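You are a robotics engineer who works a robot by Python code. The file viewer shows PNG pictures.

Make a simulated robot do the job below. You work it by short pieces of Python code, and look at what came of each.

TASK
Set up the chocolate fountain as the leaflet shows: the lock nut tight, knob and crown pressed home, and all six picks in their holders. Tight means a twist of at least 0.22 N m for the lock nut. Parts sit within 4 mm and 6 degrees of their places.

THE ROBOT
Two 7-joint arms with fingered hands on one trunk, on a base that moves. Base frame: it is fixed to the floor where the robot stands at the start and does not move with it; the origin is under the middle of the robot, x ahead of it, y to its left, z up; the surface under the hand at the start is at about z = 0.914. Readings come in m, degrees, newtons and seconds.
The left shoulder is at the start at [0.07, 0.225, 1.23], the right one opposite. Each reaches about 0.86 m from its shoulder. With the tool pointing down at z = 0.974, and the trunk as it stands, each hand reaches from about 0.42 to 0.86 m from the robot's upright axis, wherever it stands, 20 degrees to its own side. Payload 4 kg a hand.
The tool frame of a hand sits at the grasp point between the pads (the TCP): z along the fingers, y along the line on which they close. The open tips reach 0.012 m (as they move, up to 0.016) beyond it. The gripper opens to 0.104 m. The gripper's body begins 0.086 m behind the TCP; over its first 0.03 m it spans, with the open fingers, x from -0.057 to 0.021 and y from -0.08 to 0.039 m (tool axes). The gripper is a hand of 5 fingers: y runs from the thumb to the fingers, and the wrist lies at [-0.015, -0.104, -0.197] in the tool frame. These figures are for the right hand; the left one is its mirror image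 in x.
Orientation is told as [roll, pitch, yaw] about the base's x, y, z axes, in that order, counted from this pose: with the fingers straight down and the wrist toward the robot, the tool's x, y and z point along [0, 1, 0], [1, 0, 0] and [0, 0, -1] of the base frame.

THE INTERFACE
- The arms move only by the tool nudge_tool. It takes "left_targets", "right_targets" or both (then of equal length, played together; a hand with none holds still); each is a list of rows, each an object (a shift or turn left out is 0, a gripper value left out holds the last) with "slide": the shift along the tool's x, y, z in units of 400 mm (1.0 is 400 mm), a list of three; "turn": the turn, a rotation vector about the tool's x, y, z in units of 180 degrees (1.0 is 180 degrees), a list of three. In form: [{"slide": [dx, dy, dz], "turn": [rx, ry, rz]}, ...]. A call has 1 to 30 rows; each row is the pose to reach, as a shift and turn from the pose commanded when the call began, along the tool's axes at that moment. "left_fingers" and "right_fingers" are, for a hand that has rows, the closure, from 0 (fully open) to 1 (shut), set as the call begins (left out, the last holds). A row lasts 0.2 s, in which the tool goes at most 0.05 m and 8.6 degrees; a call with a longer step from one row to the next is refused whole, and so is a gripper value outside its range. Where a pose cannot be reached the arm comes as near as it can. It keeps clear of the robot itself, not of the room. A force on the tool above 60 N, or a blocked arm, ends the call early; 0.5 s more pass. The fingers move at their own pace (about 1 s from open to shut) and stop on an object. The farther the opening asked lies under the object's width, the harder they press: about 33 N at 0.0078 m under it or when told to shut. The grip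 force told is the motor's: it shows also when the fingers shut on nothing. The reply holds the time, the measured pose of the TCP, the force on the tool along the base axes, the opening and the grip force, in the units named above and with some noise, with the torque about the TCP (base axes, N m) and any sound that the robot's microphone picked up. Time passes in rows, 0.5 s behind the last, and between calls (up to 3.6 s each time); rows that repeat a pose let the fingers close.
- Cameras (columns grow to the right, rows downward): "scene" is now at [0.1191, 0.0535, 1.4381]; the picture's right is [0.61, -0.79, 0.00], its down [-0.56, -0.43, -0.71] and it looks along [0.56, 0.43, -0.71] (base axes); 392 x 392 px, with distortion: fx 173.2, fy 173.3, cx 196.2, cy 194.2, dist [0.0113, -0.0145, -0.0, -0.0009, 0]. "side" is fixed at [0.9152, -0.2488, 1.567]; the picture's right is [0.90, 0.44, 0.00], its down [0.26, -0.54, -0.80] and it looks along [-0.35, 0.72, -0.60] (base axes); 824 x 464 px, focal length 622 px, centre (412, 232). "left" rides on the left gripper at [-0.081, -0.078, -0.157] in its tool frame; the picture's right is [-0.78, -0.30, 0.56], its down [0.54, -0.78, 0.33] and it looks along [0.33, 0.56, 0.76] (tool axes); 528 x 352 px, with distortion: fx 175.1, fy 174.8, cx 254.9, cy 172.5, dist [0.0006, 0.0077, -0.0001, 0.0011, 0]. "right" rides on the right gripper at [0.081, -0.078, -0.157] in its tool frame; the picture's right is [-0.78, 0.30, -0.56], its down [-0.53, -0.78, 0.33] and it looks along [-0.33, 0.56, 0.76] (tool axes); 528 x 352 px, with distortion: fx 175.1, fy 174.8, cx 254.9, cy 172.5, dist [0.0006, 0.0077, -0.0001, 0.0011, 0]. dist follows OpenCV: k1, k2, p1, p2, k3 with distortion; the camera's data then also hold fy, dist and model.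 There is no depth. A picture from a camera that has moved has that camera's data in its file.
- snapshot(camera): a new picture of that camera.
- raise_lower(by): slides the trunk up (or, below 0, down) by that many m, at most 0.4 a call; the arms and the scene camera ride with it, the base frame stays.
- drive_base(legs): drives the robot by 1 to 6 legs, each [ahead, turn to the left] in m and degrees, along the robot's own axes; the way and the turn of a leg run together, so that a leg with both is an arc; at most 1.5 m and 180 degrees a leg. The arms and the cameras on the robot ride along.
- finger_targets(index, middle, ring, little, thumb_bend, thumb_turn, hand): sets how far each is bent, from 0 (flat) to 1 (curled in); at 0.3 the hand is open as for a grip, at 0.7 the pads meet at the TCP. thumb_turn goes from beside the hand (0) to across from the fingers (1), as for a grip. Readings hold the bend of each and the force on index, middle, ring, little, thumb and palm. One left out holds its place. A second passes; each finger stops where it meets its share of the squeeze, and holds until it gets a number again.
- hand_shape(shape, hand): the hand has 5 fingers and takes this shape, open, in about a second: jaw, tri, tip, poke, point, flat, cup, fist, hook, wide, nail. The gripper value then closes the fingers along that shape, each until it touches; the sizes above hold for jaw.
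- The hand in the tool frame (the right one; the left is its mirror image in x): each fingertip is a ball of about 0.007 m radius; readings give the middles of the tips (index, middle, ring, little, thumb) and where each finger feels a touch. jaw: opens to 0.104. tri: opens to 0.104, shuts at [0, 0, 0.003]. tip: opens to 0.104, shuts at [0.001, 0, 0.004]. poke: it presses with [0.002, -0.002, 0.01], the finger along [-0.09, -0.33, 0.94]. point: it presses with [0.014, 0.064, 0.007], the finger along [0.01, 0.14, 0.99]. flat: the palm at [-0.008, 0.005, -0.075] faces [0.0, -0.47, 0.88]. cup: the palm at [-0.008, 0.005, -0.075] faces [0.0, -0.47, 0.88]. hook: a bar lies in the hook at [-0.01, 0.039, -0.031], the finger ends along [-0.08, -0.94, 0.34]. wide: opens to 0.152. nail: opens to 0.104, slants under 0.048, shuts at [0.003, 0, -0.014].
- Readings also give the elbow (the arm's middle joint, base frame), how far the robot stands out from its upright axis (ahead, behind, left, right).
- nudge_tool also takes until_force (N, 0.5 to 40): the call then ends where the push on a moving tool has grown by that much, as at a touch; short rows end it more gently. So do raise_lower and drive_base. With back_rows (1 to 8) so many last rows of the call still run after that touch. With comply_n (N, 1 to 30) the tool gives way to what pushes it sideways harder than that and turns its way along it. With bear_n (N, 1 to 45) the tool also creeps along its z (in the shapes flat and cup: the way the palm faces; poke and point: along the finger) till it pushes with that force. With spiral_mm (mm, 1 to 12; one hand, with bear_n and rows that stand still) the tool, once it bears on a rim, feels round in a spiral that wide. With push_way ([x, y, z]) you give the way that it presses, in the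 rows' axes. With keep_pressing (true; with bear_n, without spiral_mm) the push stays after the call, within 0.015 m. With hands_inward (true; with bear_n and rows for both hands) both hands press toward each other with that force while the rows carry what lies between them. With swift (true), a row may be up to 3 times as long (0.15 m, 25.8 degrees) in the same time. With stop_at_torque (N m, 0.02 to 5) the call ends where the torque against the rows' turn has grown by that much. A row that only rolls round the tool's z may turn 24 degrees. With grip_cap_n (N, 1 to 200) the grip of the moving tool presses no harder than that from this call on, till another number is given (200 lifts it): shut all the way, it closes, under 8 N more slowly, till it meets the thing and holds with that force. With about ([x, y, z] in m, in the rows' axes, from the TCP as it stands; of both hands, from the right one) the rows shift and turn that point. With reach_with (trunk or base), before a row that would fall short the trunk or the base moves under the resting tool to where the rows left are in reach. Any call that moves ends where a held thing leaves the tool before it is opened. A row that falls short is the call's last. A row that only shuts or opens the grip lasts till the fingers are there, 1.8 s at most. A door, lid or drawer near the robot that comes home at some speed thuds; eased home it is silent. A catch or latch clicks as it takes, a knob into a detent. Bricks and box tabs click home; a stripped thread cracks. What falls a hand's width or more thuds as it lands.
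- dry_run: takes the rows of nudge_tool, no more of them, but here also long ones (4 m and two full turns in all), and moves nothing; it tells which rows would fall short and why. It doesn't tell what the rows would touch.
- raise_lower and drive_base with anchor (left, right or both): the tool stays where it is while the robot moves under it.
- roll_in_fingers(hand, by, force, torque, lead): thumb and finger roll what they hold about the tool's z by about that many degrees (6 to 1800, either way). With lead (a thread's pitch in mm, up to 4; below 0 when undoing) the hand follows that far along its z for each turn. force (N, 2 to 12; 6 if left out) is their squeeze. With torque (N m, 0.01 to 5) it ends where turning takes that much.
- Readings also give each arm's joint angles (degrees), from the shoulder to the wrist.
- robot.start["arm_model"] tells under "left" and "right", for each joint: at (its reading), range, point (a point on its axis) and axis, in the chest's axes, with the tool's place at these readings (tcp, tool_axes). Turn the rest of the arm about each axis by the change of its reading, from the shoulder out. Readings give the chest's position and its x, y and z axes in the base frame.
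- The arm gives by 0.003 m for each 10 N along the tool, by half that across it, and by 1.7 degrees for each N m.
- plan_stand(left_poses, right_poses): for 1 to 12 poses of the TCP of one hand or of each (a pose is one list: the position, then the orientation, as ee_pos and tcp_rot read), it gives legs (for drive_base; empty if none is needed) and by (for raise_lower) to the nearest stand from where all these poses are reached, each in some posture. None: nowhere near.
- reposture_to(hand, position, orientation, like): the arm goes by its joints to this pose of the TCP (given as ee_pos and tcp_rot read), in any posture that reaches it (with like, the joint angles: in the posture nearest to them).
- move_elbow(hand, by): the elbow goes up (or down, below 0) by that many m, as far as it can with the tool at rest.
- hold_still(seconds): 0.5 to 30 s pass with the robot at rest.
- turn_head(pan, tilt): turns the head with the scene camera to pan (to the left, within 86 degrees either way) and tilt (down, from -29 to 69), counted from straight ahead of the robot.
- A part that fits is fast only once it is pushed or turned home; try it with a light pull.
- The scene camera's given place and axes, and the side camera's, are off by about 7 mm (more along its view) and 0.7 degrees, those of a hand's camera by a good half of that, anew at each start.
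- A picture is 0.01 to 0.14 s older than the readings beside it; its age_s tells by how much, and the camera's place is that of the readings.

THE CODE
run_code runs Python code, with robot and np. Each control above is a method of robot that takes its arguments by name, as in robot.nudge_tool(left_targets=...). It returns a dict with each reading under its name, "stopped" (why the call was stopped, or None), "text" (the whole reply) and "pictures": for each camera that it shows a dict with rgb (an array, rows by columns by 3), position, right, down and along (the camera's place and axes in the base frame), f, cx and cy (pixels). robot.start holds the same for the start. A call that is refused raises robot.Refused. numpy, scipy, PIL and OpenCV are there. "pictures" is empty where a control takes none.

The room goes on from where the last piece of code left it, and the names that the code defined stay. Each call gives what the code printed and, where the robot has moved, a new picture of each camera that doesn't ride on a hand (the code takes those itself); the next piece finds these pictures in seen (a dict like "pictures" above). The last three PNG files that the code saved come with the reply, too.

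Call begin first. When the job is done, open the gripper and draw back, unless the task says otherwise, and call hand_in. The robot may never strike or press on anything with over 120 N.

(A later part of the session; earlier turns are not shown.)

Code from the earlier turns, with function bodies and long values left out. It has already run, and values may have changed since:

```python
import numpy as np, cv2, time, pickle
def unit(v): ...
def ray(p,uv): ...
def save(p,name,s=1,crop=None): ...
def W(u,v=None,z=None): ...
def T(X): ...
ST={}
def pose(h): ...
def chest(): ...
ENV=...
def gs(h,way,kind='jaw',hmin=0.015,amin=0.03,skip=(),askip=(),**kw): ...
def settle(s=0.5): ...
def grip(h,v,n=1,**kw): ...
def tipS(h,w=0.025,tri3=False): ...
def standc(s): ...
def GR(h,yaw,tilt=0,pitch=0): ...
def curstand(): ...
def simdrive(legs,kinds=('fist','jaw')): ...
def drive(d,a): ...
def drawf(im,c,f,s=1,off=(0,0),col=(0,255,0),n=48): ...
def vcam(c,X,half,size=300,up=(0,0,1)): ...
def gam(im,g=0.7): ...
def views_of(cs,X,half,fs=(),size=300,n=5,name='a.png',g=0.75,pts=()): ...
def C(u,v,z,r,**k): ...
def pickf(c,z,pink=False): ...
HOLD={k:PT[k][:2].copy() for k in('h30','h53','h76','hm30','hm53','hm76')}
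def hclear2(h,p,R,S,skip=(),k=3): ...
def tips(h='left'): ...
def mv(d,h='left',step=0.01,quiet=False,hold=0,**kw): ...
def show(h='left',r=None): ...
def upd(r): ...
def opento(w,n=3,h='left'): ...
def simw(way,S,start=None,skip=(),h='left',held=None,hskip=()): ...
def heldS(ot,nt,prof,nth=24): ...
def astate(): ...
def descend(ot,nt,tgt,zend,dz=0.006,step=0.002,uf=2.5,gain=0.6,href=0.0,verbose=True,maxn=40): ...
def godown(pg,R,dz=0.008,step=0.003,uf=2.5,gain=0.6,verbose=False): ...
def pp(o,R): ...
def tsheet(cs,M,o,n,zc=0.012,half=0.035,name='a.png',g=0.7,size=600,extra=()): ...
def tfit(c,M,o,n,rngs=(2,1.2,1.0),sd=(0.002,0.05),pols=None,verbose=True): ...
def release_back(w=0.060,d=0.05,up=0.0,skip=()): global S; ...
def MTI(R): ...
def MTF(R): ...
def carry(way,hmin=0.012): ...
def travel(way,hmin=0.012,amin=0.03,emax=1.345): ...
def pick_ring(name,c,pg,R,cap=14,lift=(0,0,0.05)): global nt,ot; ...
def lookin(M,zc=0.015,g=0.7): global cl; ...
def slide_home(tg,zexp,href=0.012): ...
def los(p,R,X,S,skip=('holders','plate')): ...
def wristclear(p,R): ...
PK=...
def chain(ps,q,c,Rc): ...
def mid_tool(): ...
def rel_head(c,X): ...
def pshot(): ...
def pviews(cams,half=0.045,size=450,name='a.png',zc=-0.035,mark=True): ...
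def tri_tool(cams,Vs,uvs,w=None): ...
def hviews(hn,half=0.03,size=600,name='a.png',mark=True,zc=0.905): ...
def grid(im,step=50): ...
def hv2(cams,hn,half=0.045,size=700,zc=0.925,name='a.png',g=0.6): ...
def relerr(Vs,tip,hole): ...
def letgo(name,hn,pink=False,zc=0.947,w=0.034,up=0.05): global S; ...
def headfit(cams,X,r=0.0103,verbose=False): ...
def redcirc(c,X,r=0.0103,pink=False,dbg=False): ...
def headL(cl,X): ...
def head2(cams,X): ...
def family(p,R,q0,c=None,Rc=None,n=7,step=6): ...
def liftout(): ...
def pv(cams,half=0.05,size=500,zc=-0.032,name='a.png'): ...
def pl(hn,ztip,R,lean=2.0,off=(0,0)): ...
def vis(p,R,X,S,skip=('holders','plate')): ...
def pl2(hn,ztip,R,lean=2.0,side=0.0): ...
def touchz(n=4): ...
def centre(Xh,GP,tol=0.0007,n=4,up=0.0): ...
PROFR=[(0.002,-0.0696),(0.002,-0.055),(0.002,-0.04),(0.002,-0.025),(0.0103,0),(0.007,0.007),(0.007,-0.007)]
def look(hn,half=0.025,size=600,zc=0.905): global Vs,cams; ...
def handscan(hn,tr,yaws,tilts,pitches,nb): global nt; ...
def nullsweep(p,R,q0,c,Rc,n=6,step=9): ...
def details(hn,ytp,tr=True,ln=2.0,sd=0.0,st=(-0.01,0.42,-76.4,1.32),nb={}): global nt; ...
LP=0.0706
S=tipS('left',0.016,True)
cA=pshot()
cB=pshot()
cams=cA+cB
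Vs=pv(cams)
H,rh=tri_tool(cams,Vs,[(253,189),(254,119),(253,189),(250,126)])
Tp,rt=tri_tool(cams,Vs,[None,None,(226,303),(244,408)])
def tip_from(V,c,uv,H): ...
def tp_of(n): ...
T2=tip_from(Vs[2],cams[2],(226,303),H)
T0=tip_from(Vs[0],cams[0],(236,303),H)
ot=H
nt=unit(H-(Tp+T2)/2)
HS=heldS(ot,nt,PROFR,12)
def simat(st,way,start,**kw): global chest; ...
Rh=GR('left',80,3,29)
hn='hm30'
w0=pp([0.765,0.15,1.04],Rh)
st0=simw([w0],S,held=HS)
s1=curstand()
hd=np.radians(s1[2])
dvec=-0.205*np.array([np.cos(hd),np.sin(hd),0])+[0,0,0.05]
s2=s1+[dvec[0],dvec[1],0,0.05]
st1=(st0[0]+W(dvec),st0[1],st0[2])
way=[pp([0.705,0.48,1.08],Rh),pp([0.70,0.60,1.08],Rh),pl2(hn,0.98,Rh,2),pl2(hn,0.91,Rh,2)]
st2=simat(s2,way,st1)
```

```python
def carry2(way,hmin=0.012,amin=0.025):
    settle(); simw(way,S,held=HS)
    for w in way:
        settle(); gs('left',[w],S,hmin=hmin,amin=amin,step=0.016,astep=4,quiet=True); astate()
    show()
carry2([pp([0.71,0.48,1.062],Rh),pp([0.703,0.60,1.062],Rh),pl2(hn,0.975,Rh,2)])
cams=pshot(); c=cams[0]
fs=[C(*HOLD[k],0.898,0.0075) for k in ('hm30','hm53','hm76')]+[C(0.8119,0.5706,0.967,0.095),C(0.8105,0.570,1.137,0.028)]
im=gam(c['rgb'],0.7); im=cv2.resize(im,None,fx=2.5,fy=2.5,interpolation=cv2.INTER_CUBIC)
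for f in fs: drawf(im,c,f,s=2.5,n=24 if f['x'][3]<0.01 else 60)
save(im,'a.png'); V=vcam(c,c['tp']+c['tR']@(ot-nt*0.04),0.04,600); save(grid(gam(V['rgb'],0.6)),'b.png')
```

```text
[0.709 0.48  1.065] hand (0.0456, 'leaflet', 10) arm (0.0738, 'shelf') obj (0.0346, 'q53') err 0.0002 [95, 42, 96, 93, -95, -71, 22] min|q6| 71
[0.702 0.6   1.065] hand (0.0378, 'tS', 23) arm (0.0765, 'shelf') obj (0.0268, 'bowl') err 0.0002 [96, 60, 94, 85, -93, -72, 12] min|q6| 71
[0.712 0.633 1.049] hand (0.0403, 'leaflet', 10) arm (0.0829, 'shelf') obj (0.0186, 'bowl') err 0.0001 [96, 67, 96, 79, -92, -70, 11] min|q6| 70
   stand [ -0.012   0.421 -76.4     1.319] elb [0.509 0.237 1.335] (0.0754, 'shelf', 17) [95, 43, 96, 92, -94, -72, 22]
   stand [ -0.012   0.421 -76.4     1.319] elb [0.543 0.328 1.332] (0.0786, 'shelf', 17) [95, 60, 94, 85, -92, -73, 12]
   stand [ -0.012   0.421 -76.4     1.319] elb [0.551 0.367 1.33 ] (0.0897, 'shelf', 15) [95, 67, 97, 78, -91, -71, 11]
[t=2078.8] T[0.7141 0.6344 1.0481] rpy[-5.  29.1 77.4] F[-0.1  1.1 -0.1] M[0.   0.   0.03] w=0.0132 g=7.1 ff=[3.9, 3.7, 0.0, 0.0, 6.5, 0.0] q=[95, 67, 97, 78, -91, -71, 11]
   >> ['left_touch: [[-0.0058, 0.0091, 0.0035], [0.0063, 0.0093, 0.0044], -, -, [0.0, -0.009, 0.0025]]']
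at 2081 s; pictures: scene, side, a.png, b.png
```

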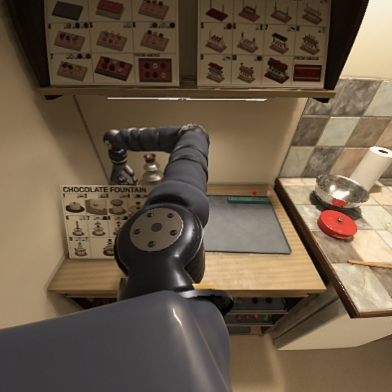

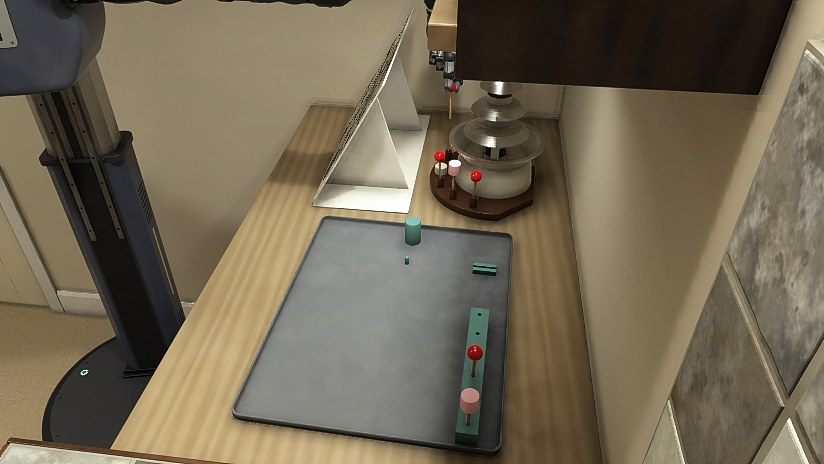

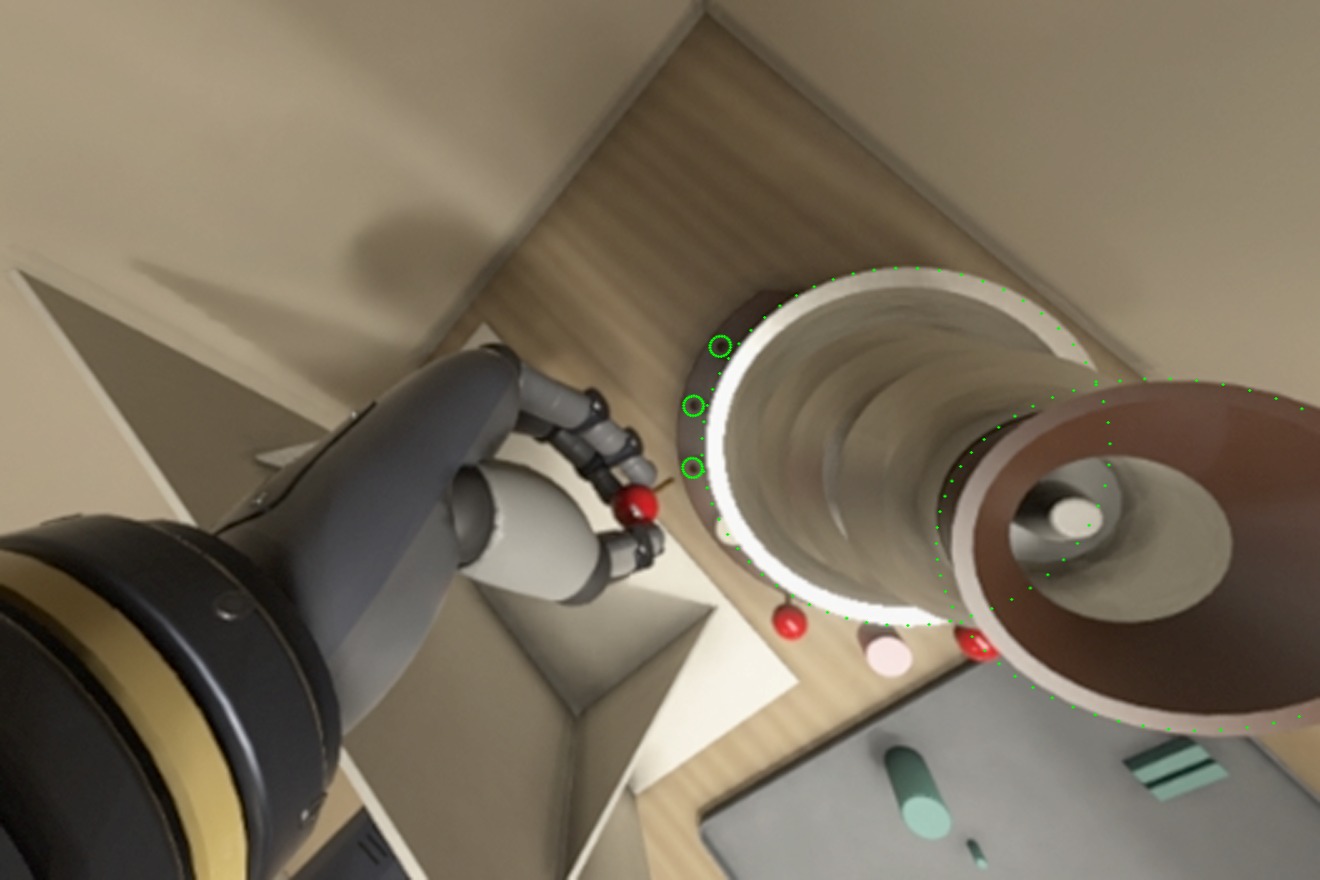

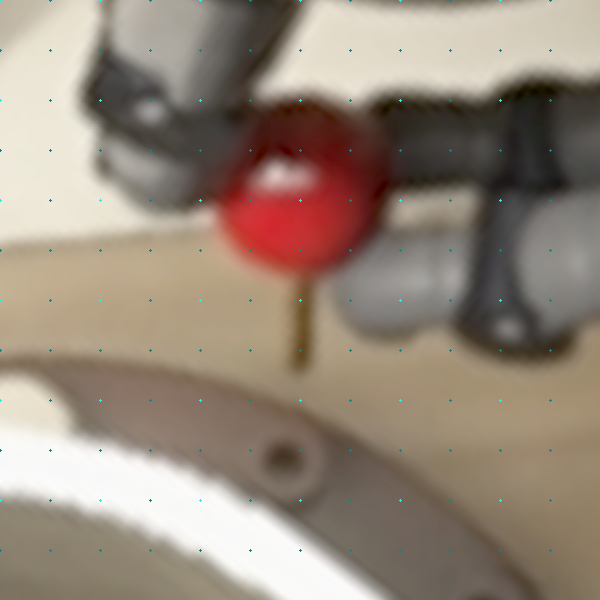

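```python
T2=tip_from(V,c,(298,368),ot); print(T2,ot-nt*LP,tp_of(unit(ot-T2)),tp_of(nt))
print(hclear2('left',*pl2(hn,0.907,Rh,2),S,(),4),hclear2('left',*pl2(hn,0.878,Rh,2),tipS('left',0.028,True),(),4))
tg=HOLD[hn]
carry2([pl2(hn,0.94,Rh,2)])
r=descend(ot,nt,tg,0.908+LP,dz=0.011,step=0.004,href=-LP,verbose=False); astate()
look(hn,0.03,650,0.912); print([T(V['right']).round(2) for V in Vs],[T(V['along']).round(2) for V in Vs])
```

```text
[0.0017 0.0352 0.0648] [0.0019 0.0348 0.065 ] (np.float64(2.2), np.float64(28.5)) (np.float64(2.4), np.float64(28.2))
[(12.2, 'bowl', 28), (31.2, 'crown', 13), (37.3, 'leaflet', 2), (42.4, 'tL', 58)] [(10.7, 'bowl', 57), (18.0, 'crown', 13), (29.1, 'tube', 13), (32.1, 'tS', 13)]
[0.712 0.633 1.014] hand (0.0346, 'bowl', 28) arm (0.0906, 'leaflet') obj (0.0153, 'bowl') err 0.0 [94, 68, 104, 78, -93, -65, 11] min|q6| 65
   stand [ -0.012   0.421 -76.4     1.319] elb [0.55  0.373 1.324] (0.0922, 'leaflet', 17) [94, 67, 104, 78, -92, -65, 11]
[t=2082.9] T[0.713  0.6325 1.0132] rpy[-4.9 28.6 77.6] F[-0.  -0.4 -0.8] M[-0.01 -0.02 -0.02] w=0.0132 g=7.0 ff=[3.9, 3.7, 0.0, 0.1, 6.5, 0.0] q=[94, 67, 104, 78, -92, -65, 11]
   >> ['left_touch: [[-0.0052, 0.0089, 0.0035], [0.0056, 0.0097, 0.0038], -, -, [0.0004, -0.0091, 0.0019]]']
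   stand [ -0.012   0.421 -76.4     1.319] elb [0.555 0.379 1.315] (0.0648, 'leaflet', 17) [93, 69, 110, 76, -94, -59, 11]
tip [0.7144 0.6307 0.9082] head [0.7123 0.6316 0.9788]
[t=2090.1] T[0.711  0.6318 0.9819] rpy[-4.8 28.5 77.6] F[-0.4  0.7  1.2] M[ 0.01  0.02 -0.01] w=0.0125 g=7.3 ff=[3.9, 2.8, 0.1, 0.1, 5.9, 0.1] q=[93, 69, 110, 76, -94, -59, 11]
   >> ['left_touch: [[-0.0066, 0.0094, 0.0042], [0.0058, 0.0086, 0.0039], -, -, [-0.0011, -0.0091, 0.0014]]']
[array([0.14, 0.99, 0.  ]), array([1.  , 0.06, 0.  ])] [array([-0.26,  0.04, -0.97]), array([-0.05,  0.87, -0.49])]
at 2090 s; pictures: scene, side, a.png
```

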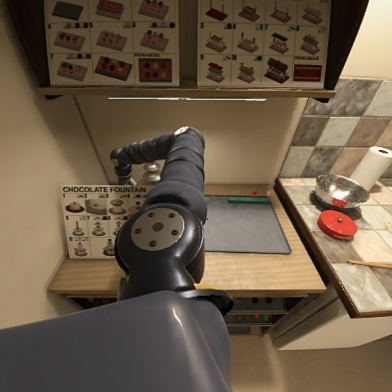

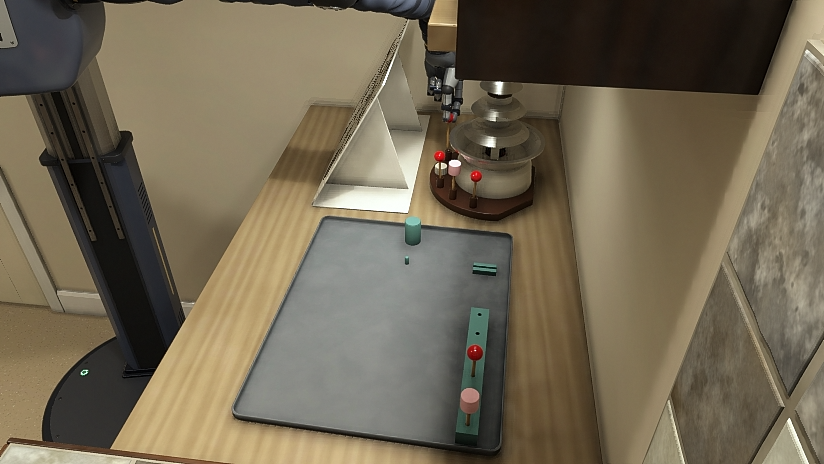

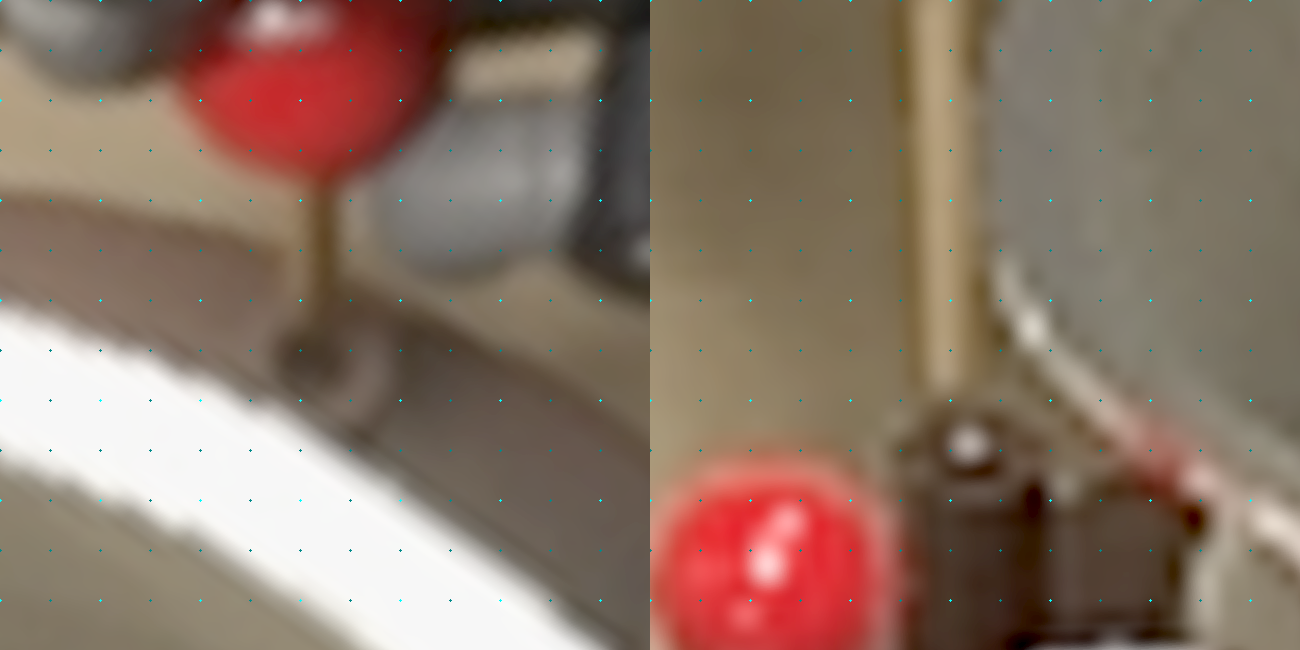

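```python
mv([0.0021,0.0003,-0.003],step=0.001,until_force=2.3,quiet=True); look(hn,0.025,600,0.906)
```

```text
tip [0.7155 0.6305 0.9061] head [0.7135 0.6313 0.9767]
[t=2093.1] T[0.7122 0.6316 0.9797] rpy[-4.8 28.5 77.6] F[ 0.1 -0.7  0.2] M[-0.01  0.03 -0.02] w=0.0131 g=6.9 ff=[4.1, 3.0, 0.1, 0.1, 5.7, 0.0] q=[93, 70, 111, 76, -94, -59, 12]
   >> ['left_touch: [[-0.0066, 0.0085, 0.0039], [0.0061, 0.0088, 0.0042], -, -, [-0.0004, -0.0095, 0.0019]]']
at 2093 s; pictures: scene, side, a.png
```

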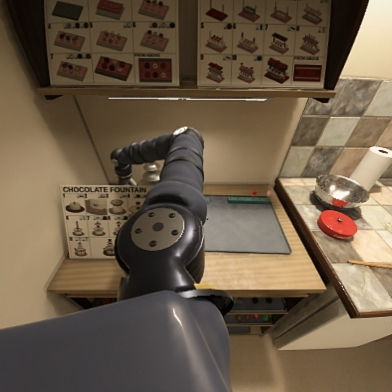

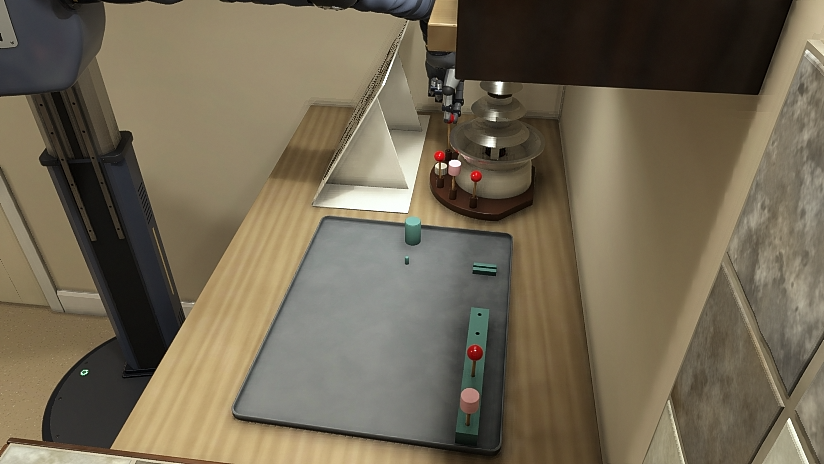

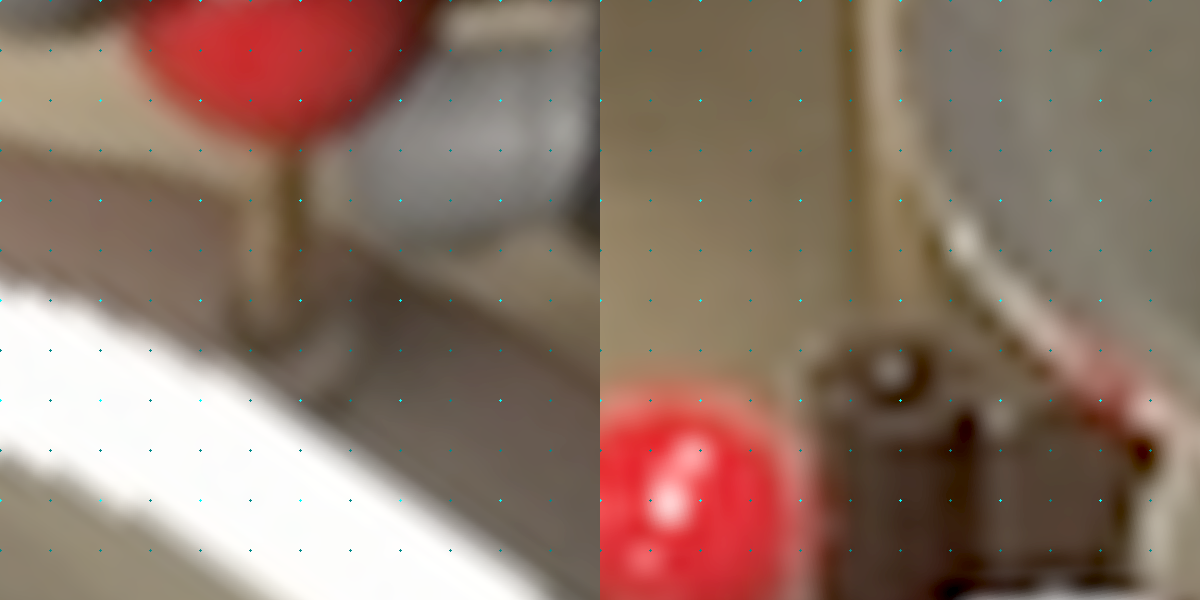

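```python
r=mv([0,0,-0.011],step=0.0006,until_force=2.2,quiet=True); look(hn,0.03,600,0.91)
```

```text
tip [0.7162 0.6322 0.8926] head [0.7141 0.633  0.9632]
[t=2099.3] T[0.7128 0.6332 0.9663] rpy[-4.8 28.5 77.6] F[ 0.3 -0.7  0.3] M[-0.03  0.03 -0.03] w=0.0122 g=6.7 ff=[3.6, 3.1, 0.0, 0.1, 5.6, 0.1] q=[92, 71, 114, 74, -96, -56, 12]
   >> ['left_touch: [[-0.006, 0.0096, 0.0033], [0.0063, 0.009, 0.0041], -, -, [0.0003, -0.009, 0.0018]]']
at 2099 s; pictures: scene, side, a.png
```

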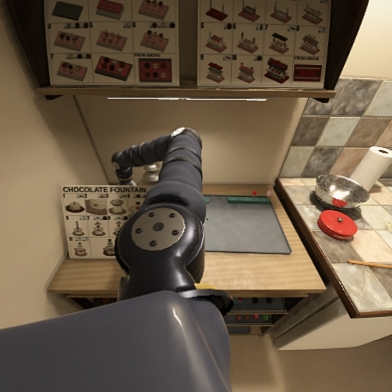

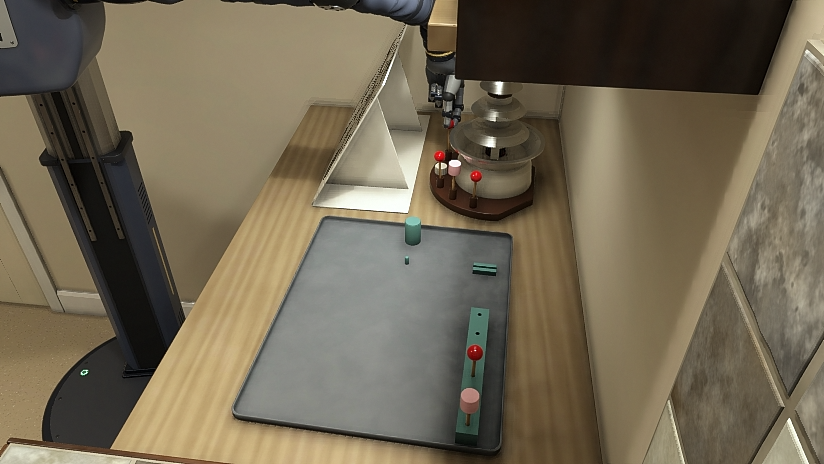

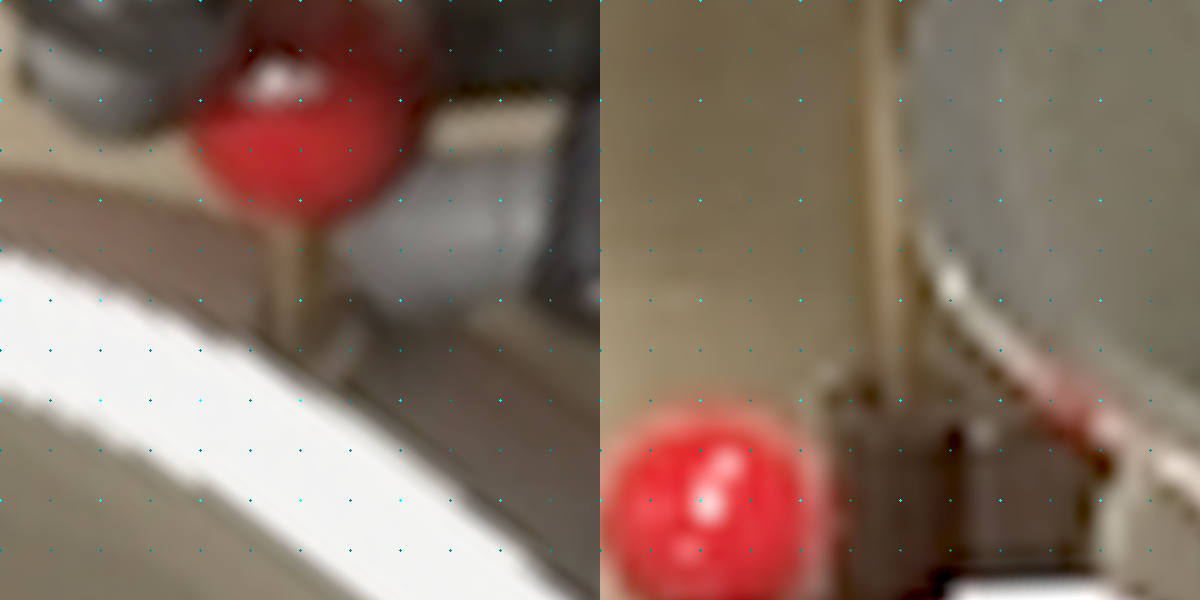

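```python
r=descend(ot,nt,np.array([0.7156,0.6318]),0.9485,dz=0.006,step=0.001,uf=2.2,href=0); print(r)
settle(); show(); cams=pshot(); Xh=np.r_[HOLD[hn],0.947]; print(headL(cams[0],Xh)); hv2(cams,hn,0.045,500,0.93,'a.png')
for w in (0.018,0.026,0.038): opento(w,3)
settle(1); S=tipS('left',0.038,True)
cams=pshot(); print(headL(cams[0],Xh)); hv2(cams,hn,0.045,500,0.93,'b.png'); show()
```

```text
o [0.7141 0.6331 0.9632] e [ 1.5 -1.3] F [ 0.3 -0.9 -0.9] M [-0.01 -0.02  0.02] 0.0122
  o [0.7159 0.6309 0.9597] e [-0.3  0.9] F [-0.4 -0.4 -0.3] M [0.01 0.03 0.01] 0.0126
  o [0.7151 0.6306 0.9536] e [0.5 1.2] F [-0.  -0.3 -0.3] M [-0.03  0.01  0.02] 0.0126
[t=2106.0] T[0.7143 0.6326 0.9524] rpy[-4.9 28.5 77.6] F[-1.  -0.5  0.4] M[ 0.02  0.   -0.02] w=0.0129 g=7.1 ff=[4.1, 3.1, 0.0, 0.0, 6.3, 0.0] q=[92, 72, 117, 73, -97, -54, 13]
   >> ['left_touch: [[-0.0057, 0.0089, 0.0037], [0.0057, 0.0088, 0.0038], -, -, [0.0006, -0.0089, 0.0022]]', "stopped in row 6 (left hand): the force on the tool changed by as much as was asked; the commanded pose now lies on the row's line, as far along as the tool got"]
True
[t=2106.5] T[0.7144 0.6326 0.9524] rpy[-4.9 28.5 77.6] F[0.1 0.1 1.1] M[-0.03 -0.01  0.02] w=0.0129 g=6.8 ff=[4.2, 3.1, 0.1, 0.1, 6.4, 0.1] q=[92, 72, 117, 73, -97, -54, 13]
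   >> ['left_touch: [[-0.0064, 0.0087, 0.0041], [0.0057, 0.0088, 0.004], -, -, [-0.0003, -0.0093, 0.0015]]']
(array([0.7153, 0.6318, 0.947 ]), array([-0.0005,  0.0021,  0.0051]), np.float64(0.19683599877493693))
(array([0.7125, 0.6313, 0.947 ]), array([0.0022, 0.001 , 0.0051]), np.float64(0.24438253284313202))
[t=2115.3] T[0.7146 0.6325 0.9521] rpy[-4.9 28.5 77.6] F[-0.3 -0.3  0.5] M[-0.02  0.02  0.01] w=0.0362 g=0.0 ff=[0.1, 0.0, 0.0, 0.1, 0.1, 0.1] q=[92, 72, 117, 73, -97, -54, 13]
at 2115 s; pictures: scene, side, a.png, b.png
```

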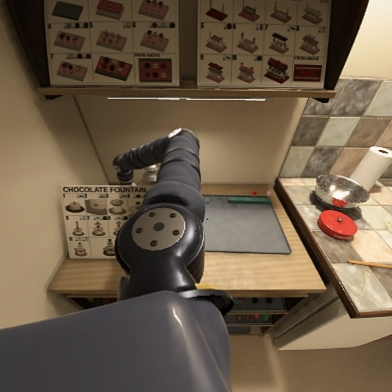

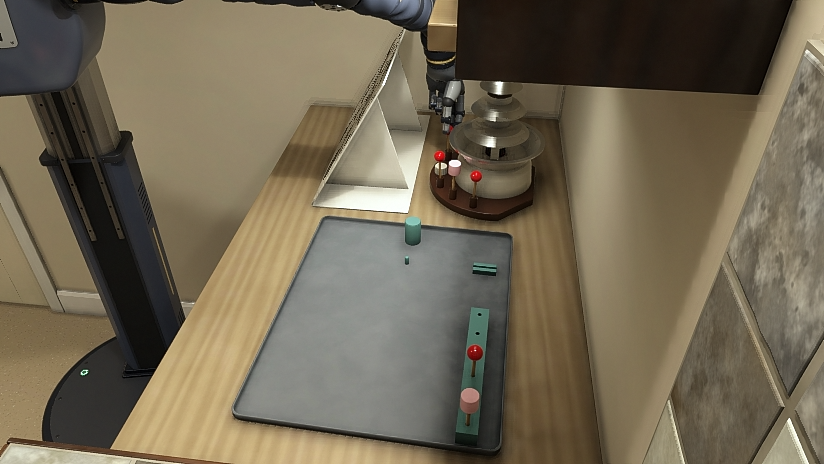

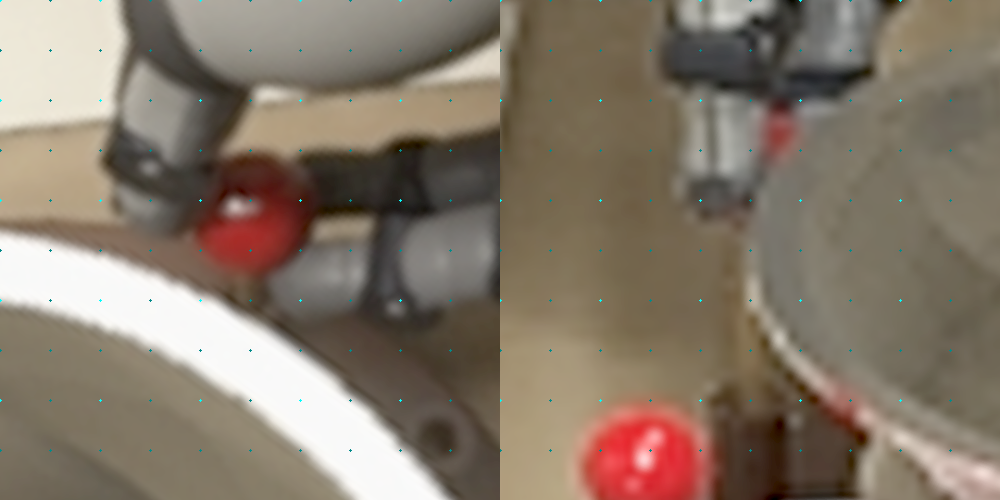

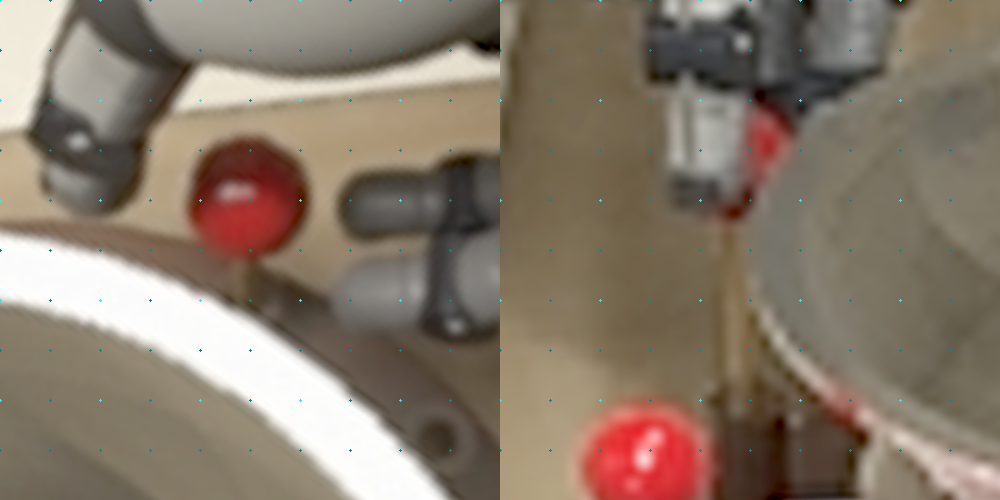

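```python
ENV['qm30']=pickf([0.7125,0.6313],0.947)
mv([-0.002,0.001,0.008],step=0.002,until_force=2.5,quiet=True); mv([0,0,0.022],step=0.004,until_force=2.5,quiet=True); mv([-0.003,0,0.05],step=0.008,until_force=3,quiet=True)
cams=pshot(); print(head2(cams,np.array([0.7125,0.6313,0.947])),headL(cams[0],np.array([0.7125,0.6313,0.947]))); hv2(cams,hn,0.05,500,0.93,'a.png')
_,R=pose('left')
travel([(W(0.703,0.60,1.06),R),(W(0.712,0.46,1.06),R),(W(0.715,0.33,1.05),GR('left',60,6,20))],emax=1.42)
print(simdrive([[0.205,0]],kinds=(S,'jaw')))
```

```text
(array([0.7111, 0.6313, 0.9491]), array([0.0008, 0.0008])) (array([0.7114, 0.6313, 0.947 ]), array([0.0045, 0.0394, 0.0759]), np.float64(0.2535434711412906))
[0.703 0.6   1.06 ] hand (0.0376, 'leaflet', 10) arm (0.0874, 'shelf') obj (9,) err 0.0002 [95, 60, 95, 86, -90, -72, 10] min|q6| 69
[0.712 0.46  1.06 ] hand (0.0347, 'tM', 27) arm (0.0831, 'shelf') obj (9,) err 0.0002 [94, 39, 97, 94, -92, -71, 23] min|q6| 71
[0.715 0.33  1.05 ] hand (0.0482, 'leaflet', 10) arm (0.0844, 'shelf') obj (9,) err 0.0002 [91, 20, 99, 97, -90, -63, 21] min|q6| 63
   stand [ -0.012   0.421 -76.4     1.319] elb [0.543 0.33  1.329] (0.0873, 'shelf', 16) [94, 60, 96, 86, -90, -72, 11]
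   stand [ -0.012   0.421 -76.4     1.319] elb [0.495 0.225 1.329] (0.0818, 'shelf', 17) [94, 39, 97, 94, -91, -71, 23]
   stand [ -0.012   0.421 -76.4     1.321] elb [0.42 0.14 1.32] (0.1008, 'shelf', 17) [90, 20, 99, 97, -89, -63, 21]
[t=2129.9] T[0.7161 0.3288 1.0506] rpy[-6.7 20.2 58. ] F[0.4 0.4 1.1] M[-0.02  0.01 -0.02] w=0.0359 g=0.2 ff=[0.0, 0.0, 0.1, 0.0, 0.0, 0.1] q=[90, 20, 99, 97, -89, -63, 21]
(array([  0.0364,   0.2218, -76.4   ,   1.3213]), {'leftH': (0.0837, 'shelf', 0), 'leftA': (0.0831, 'shelf', 16), 'rightH': (0.4479, 'counter', 45), 'rightA': (0.5428, 'lwall', 0)})
at 2130 s; pictures: scene, side, a.png
```

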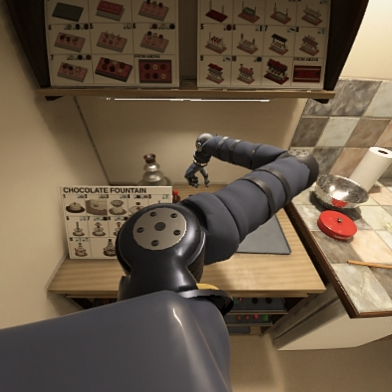

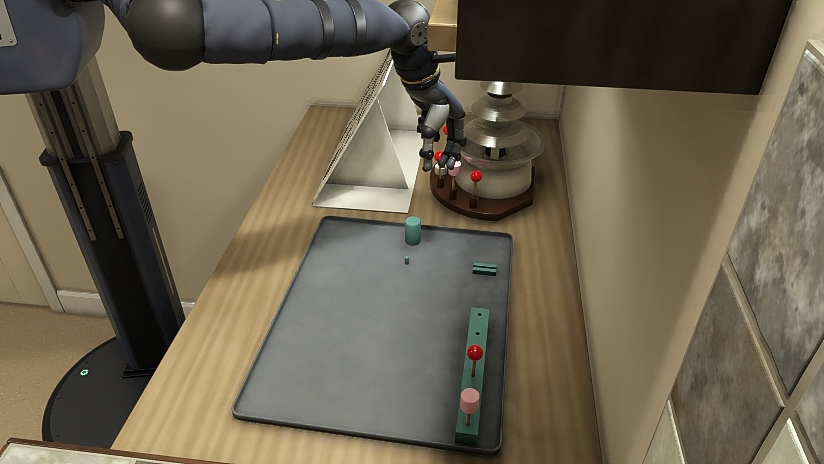

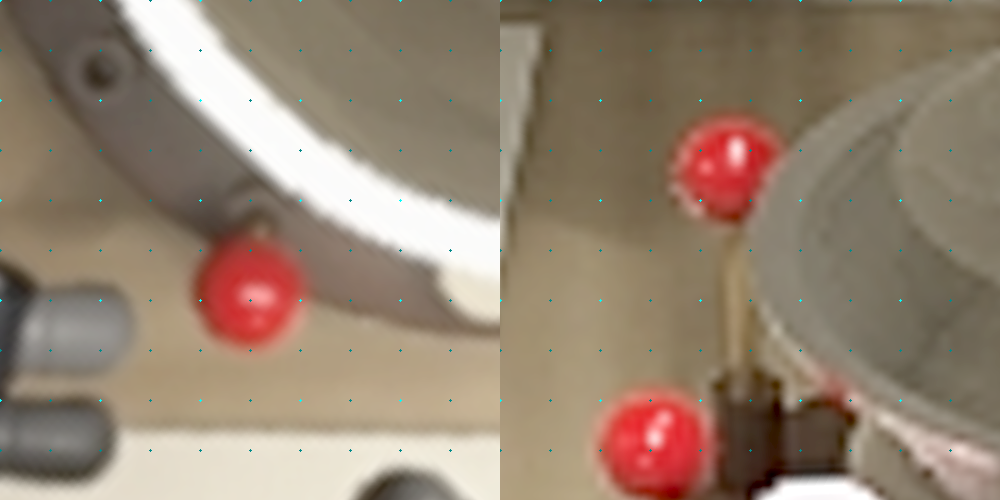

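```python
ENV['qm30']=pickf([0.7114,0.6313],0.947)
drive(0.19,0); settle(); astate(); S=tipS('left',0.037,True)
Rg=GR('left',25,8,12); Xh=np.r_[PK['p2'],0.9355]; pg=W(Xh)-Rg@np.array([-0.001,0.0012,0.0035])
print(hclear2('left',pg,Rg,S,('p2',)))
way=[(pg+[0,0,0.085],GR('left',35,8,14)),(pg+[0,0,0.045],Rg)]
travel(way,emax=1.36); opento(0.04,2); S=tipS('left',0.04,True)
cams=pshot(); fs=[C(*PK['p2'],0.945,0.0111),C(*PK['p2'],0.925,0.0111)]
views_of(cams,Xh,0.05,fs,500,2,pts=tips()[[0,1,4]])
```

```text
[  0.0311   0.2378 -75.9      1.3215] None stops so far: 2
   stand [  0.031   0.238 -75.9     1.321] elb [ 0.464 -0.043  1.321] (0.0839, 'shelf', 17) [90, 20, 99, 97, -89, -63, 21]
[(19.3, 'r4', 47), (38.6, 'rack', 36), (58.1, 'tray', 36)]
[ 0.791 -0.037  1.024] hand (0.0622, 'p2', 36) arm (0.086, 'shelf') obj (9,) err 0.0 [85, 10, 99, 76, -90, -56, 27] min|q6| 56
[ 0.791 -0.037  0.984] hand (0.0249, 'p2', 36) arm (0.1237, 'shelf') obj (9,) err 0.0 [81, 10, 104, 76, -83, -50, 14] min|q6| 50
   stand [  0.031   0.238 -75.9     1.319] elb [ 0.416 -0.07   1.286] (0.1138, 'shelf', 16) [85, 10, 99, 76, -90, -56, 27]
   stand [  0.031   0.238 -75.9     1.319] elb [ 0.414 -0.066  1.265] (0.1535, 'shelf', 16) [81, 10, 103, 76, -83, -51, 14]
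[t=2137.3] T[ 0.7905 -0.0386  0.9846] rpy[-8.  11.6 23.5] F[-0.6 -0.1  0.4] M[ 0.01 -0.   -0.01] w=0.0359 g=0.0 ff=[0.0, 0.1, 0.0, 0.0, 0.1, 0.0] q=[81, 10, 103, 76, -83, -51, 14]
at 2140 s; pictures: scene, side, a.png
```

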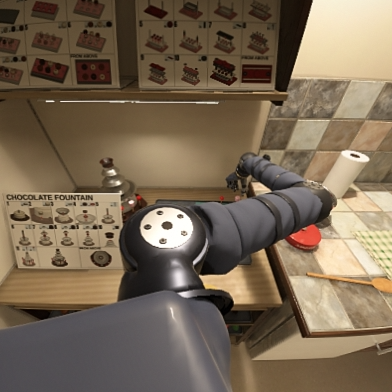

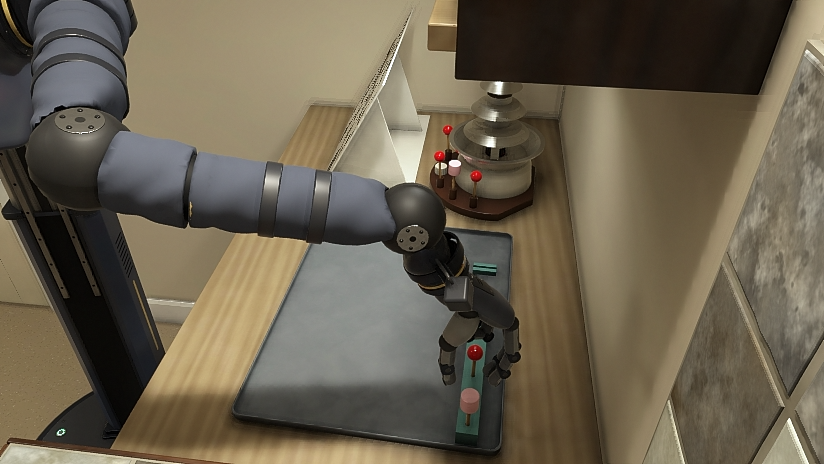

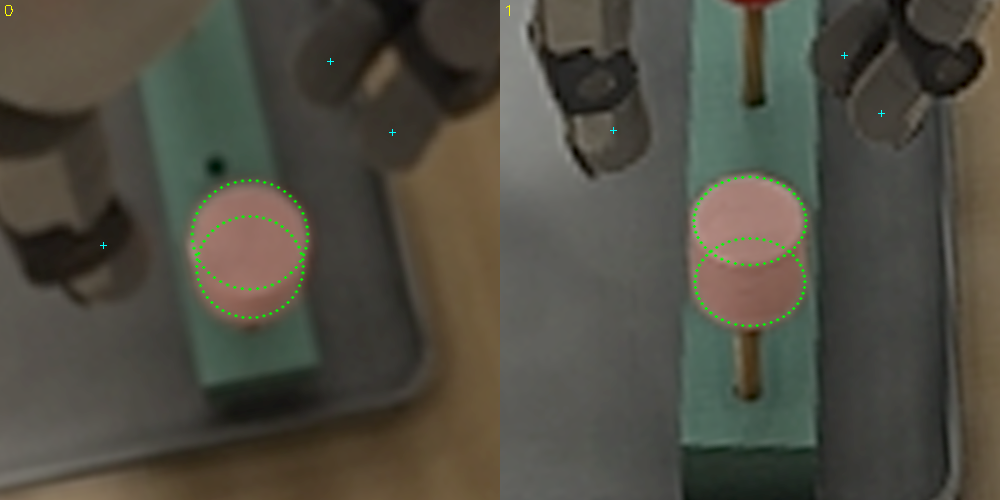

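```python
_,R=pose('left'); pg=W(Xh)-R@np.array([-0.0008,0.0012,0.0035])
godown(pg,R,dz=0.012,step=0.004)
grip('left',0.76,2,grip_cap_n=7); grip('left',1.0,6,grip_cap_n=7); print(touchz(2))
cams=pshot(); views_of(cams,Xh,0.04,fs,450,2,'b.png',pts=tips()[[0,1,4]])
ENV.pop('p2',None)
ot=np.array([0.0,0.0005,0.004]); nt=pose('left')[1].T@np.array([0,0,1.]); LP=0.0706
assert sum(f>1.5 for f in ST['left_finger forces'])==3
liftout(); cA=pshot(); settle(10); cA2=pshot(); print(touchz(2))
cams=cA+cA2; Vs=pv(cams)
```

```text
end err [-1.1  0.7  0.8]
([[-6.8, 11.4, 3.8], [6.4, 10.8, 5.4], [-0.7, -10.8, 2.4]], 0.0184, [2.9, 2.9, 0.0, 0.0, 4.9, 0.0])
[t=2159.2] T[ 0.7924 -0.0366  1.0295] rpy[-8.1 11.7 23.6] F[-0.2  0.2 -0.7] M[0.02 0.   0.06] w=0.0178 g=6.7 ff=[3.8, 3.7, 0.0, 0.0, 6.0, 0.0] q=[85, 10, 100, 78, -84, -54, 14]
   >> ['left_touch: [[-0.006, 0.0102, 0.0039], [0.0064, 0.011, 0.0057], -, -, [-0.0008, -0.0116, 0.0025]]']
([[-7.2, 10.6, 3.9], [7.4, 9.6, 4.6], [-0.6, -10.8, 2.0]], 0.0175, [3.7, 2.6, 0.1, 0.0, 5.9, 0.1])
at 2174 s; pictures: scene, side, b.png, a.png
```

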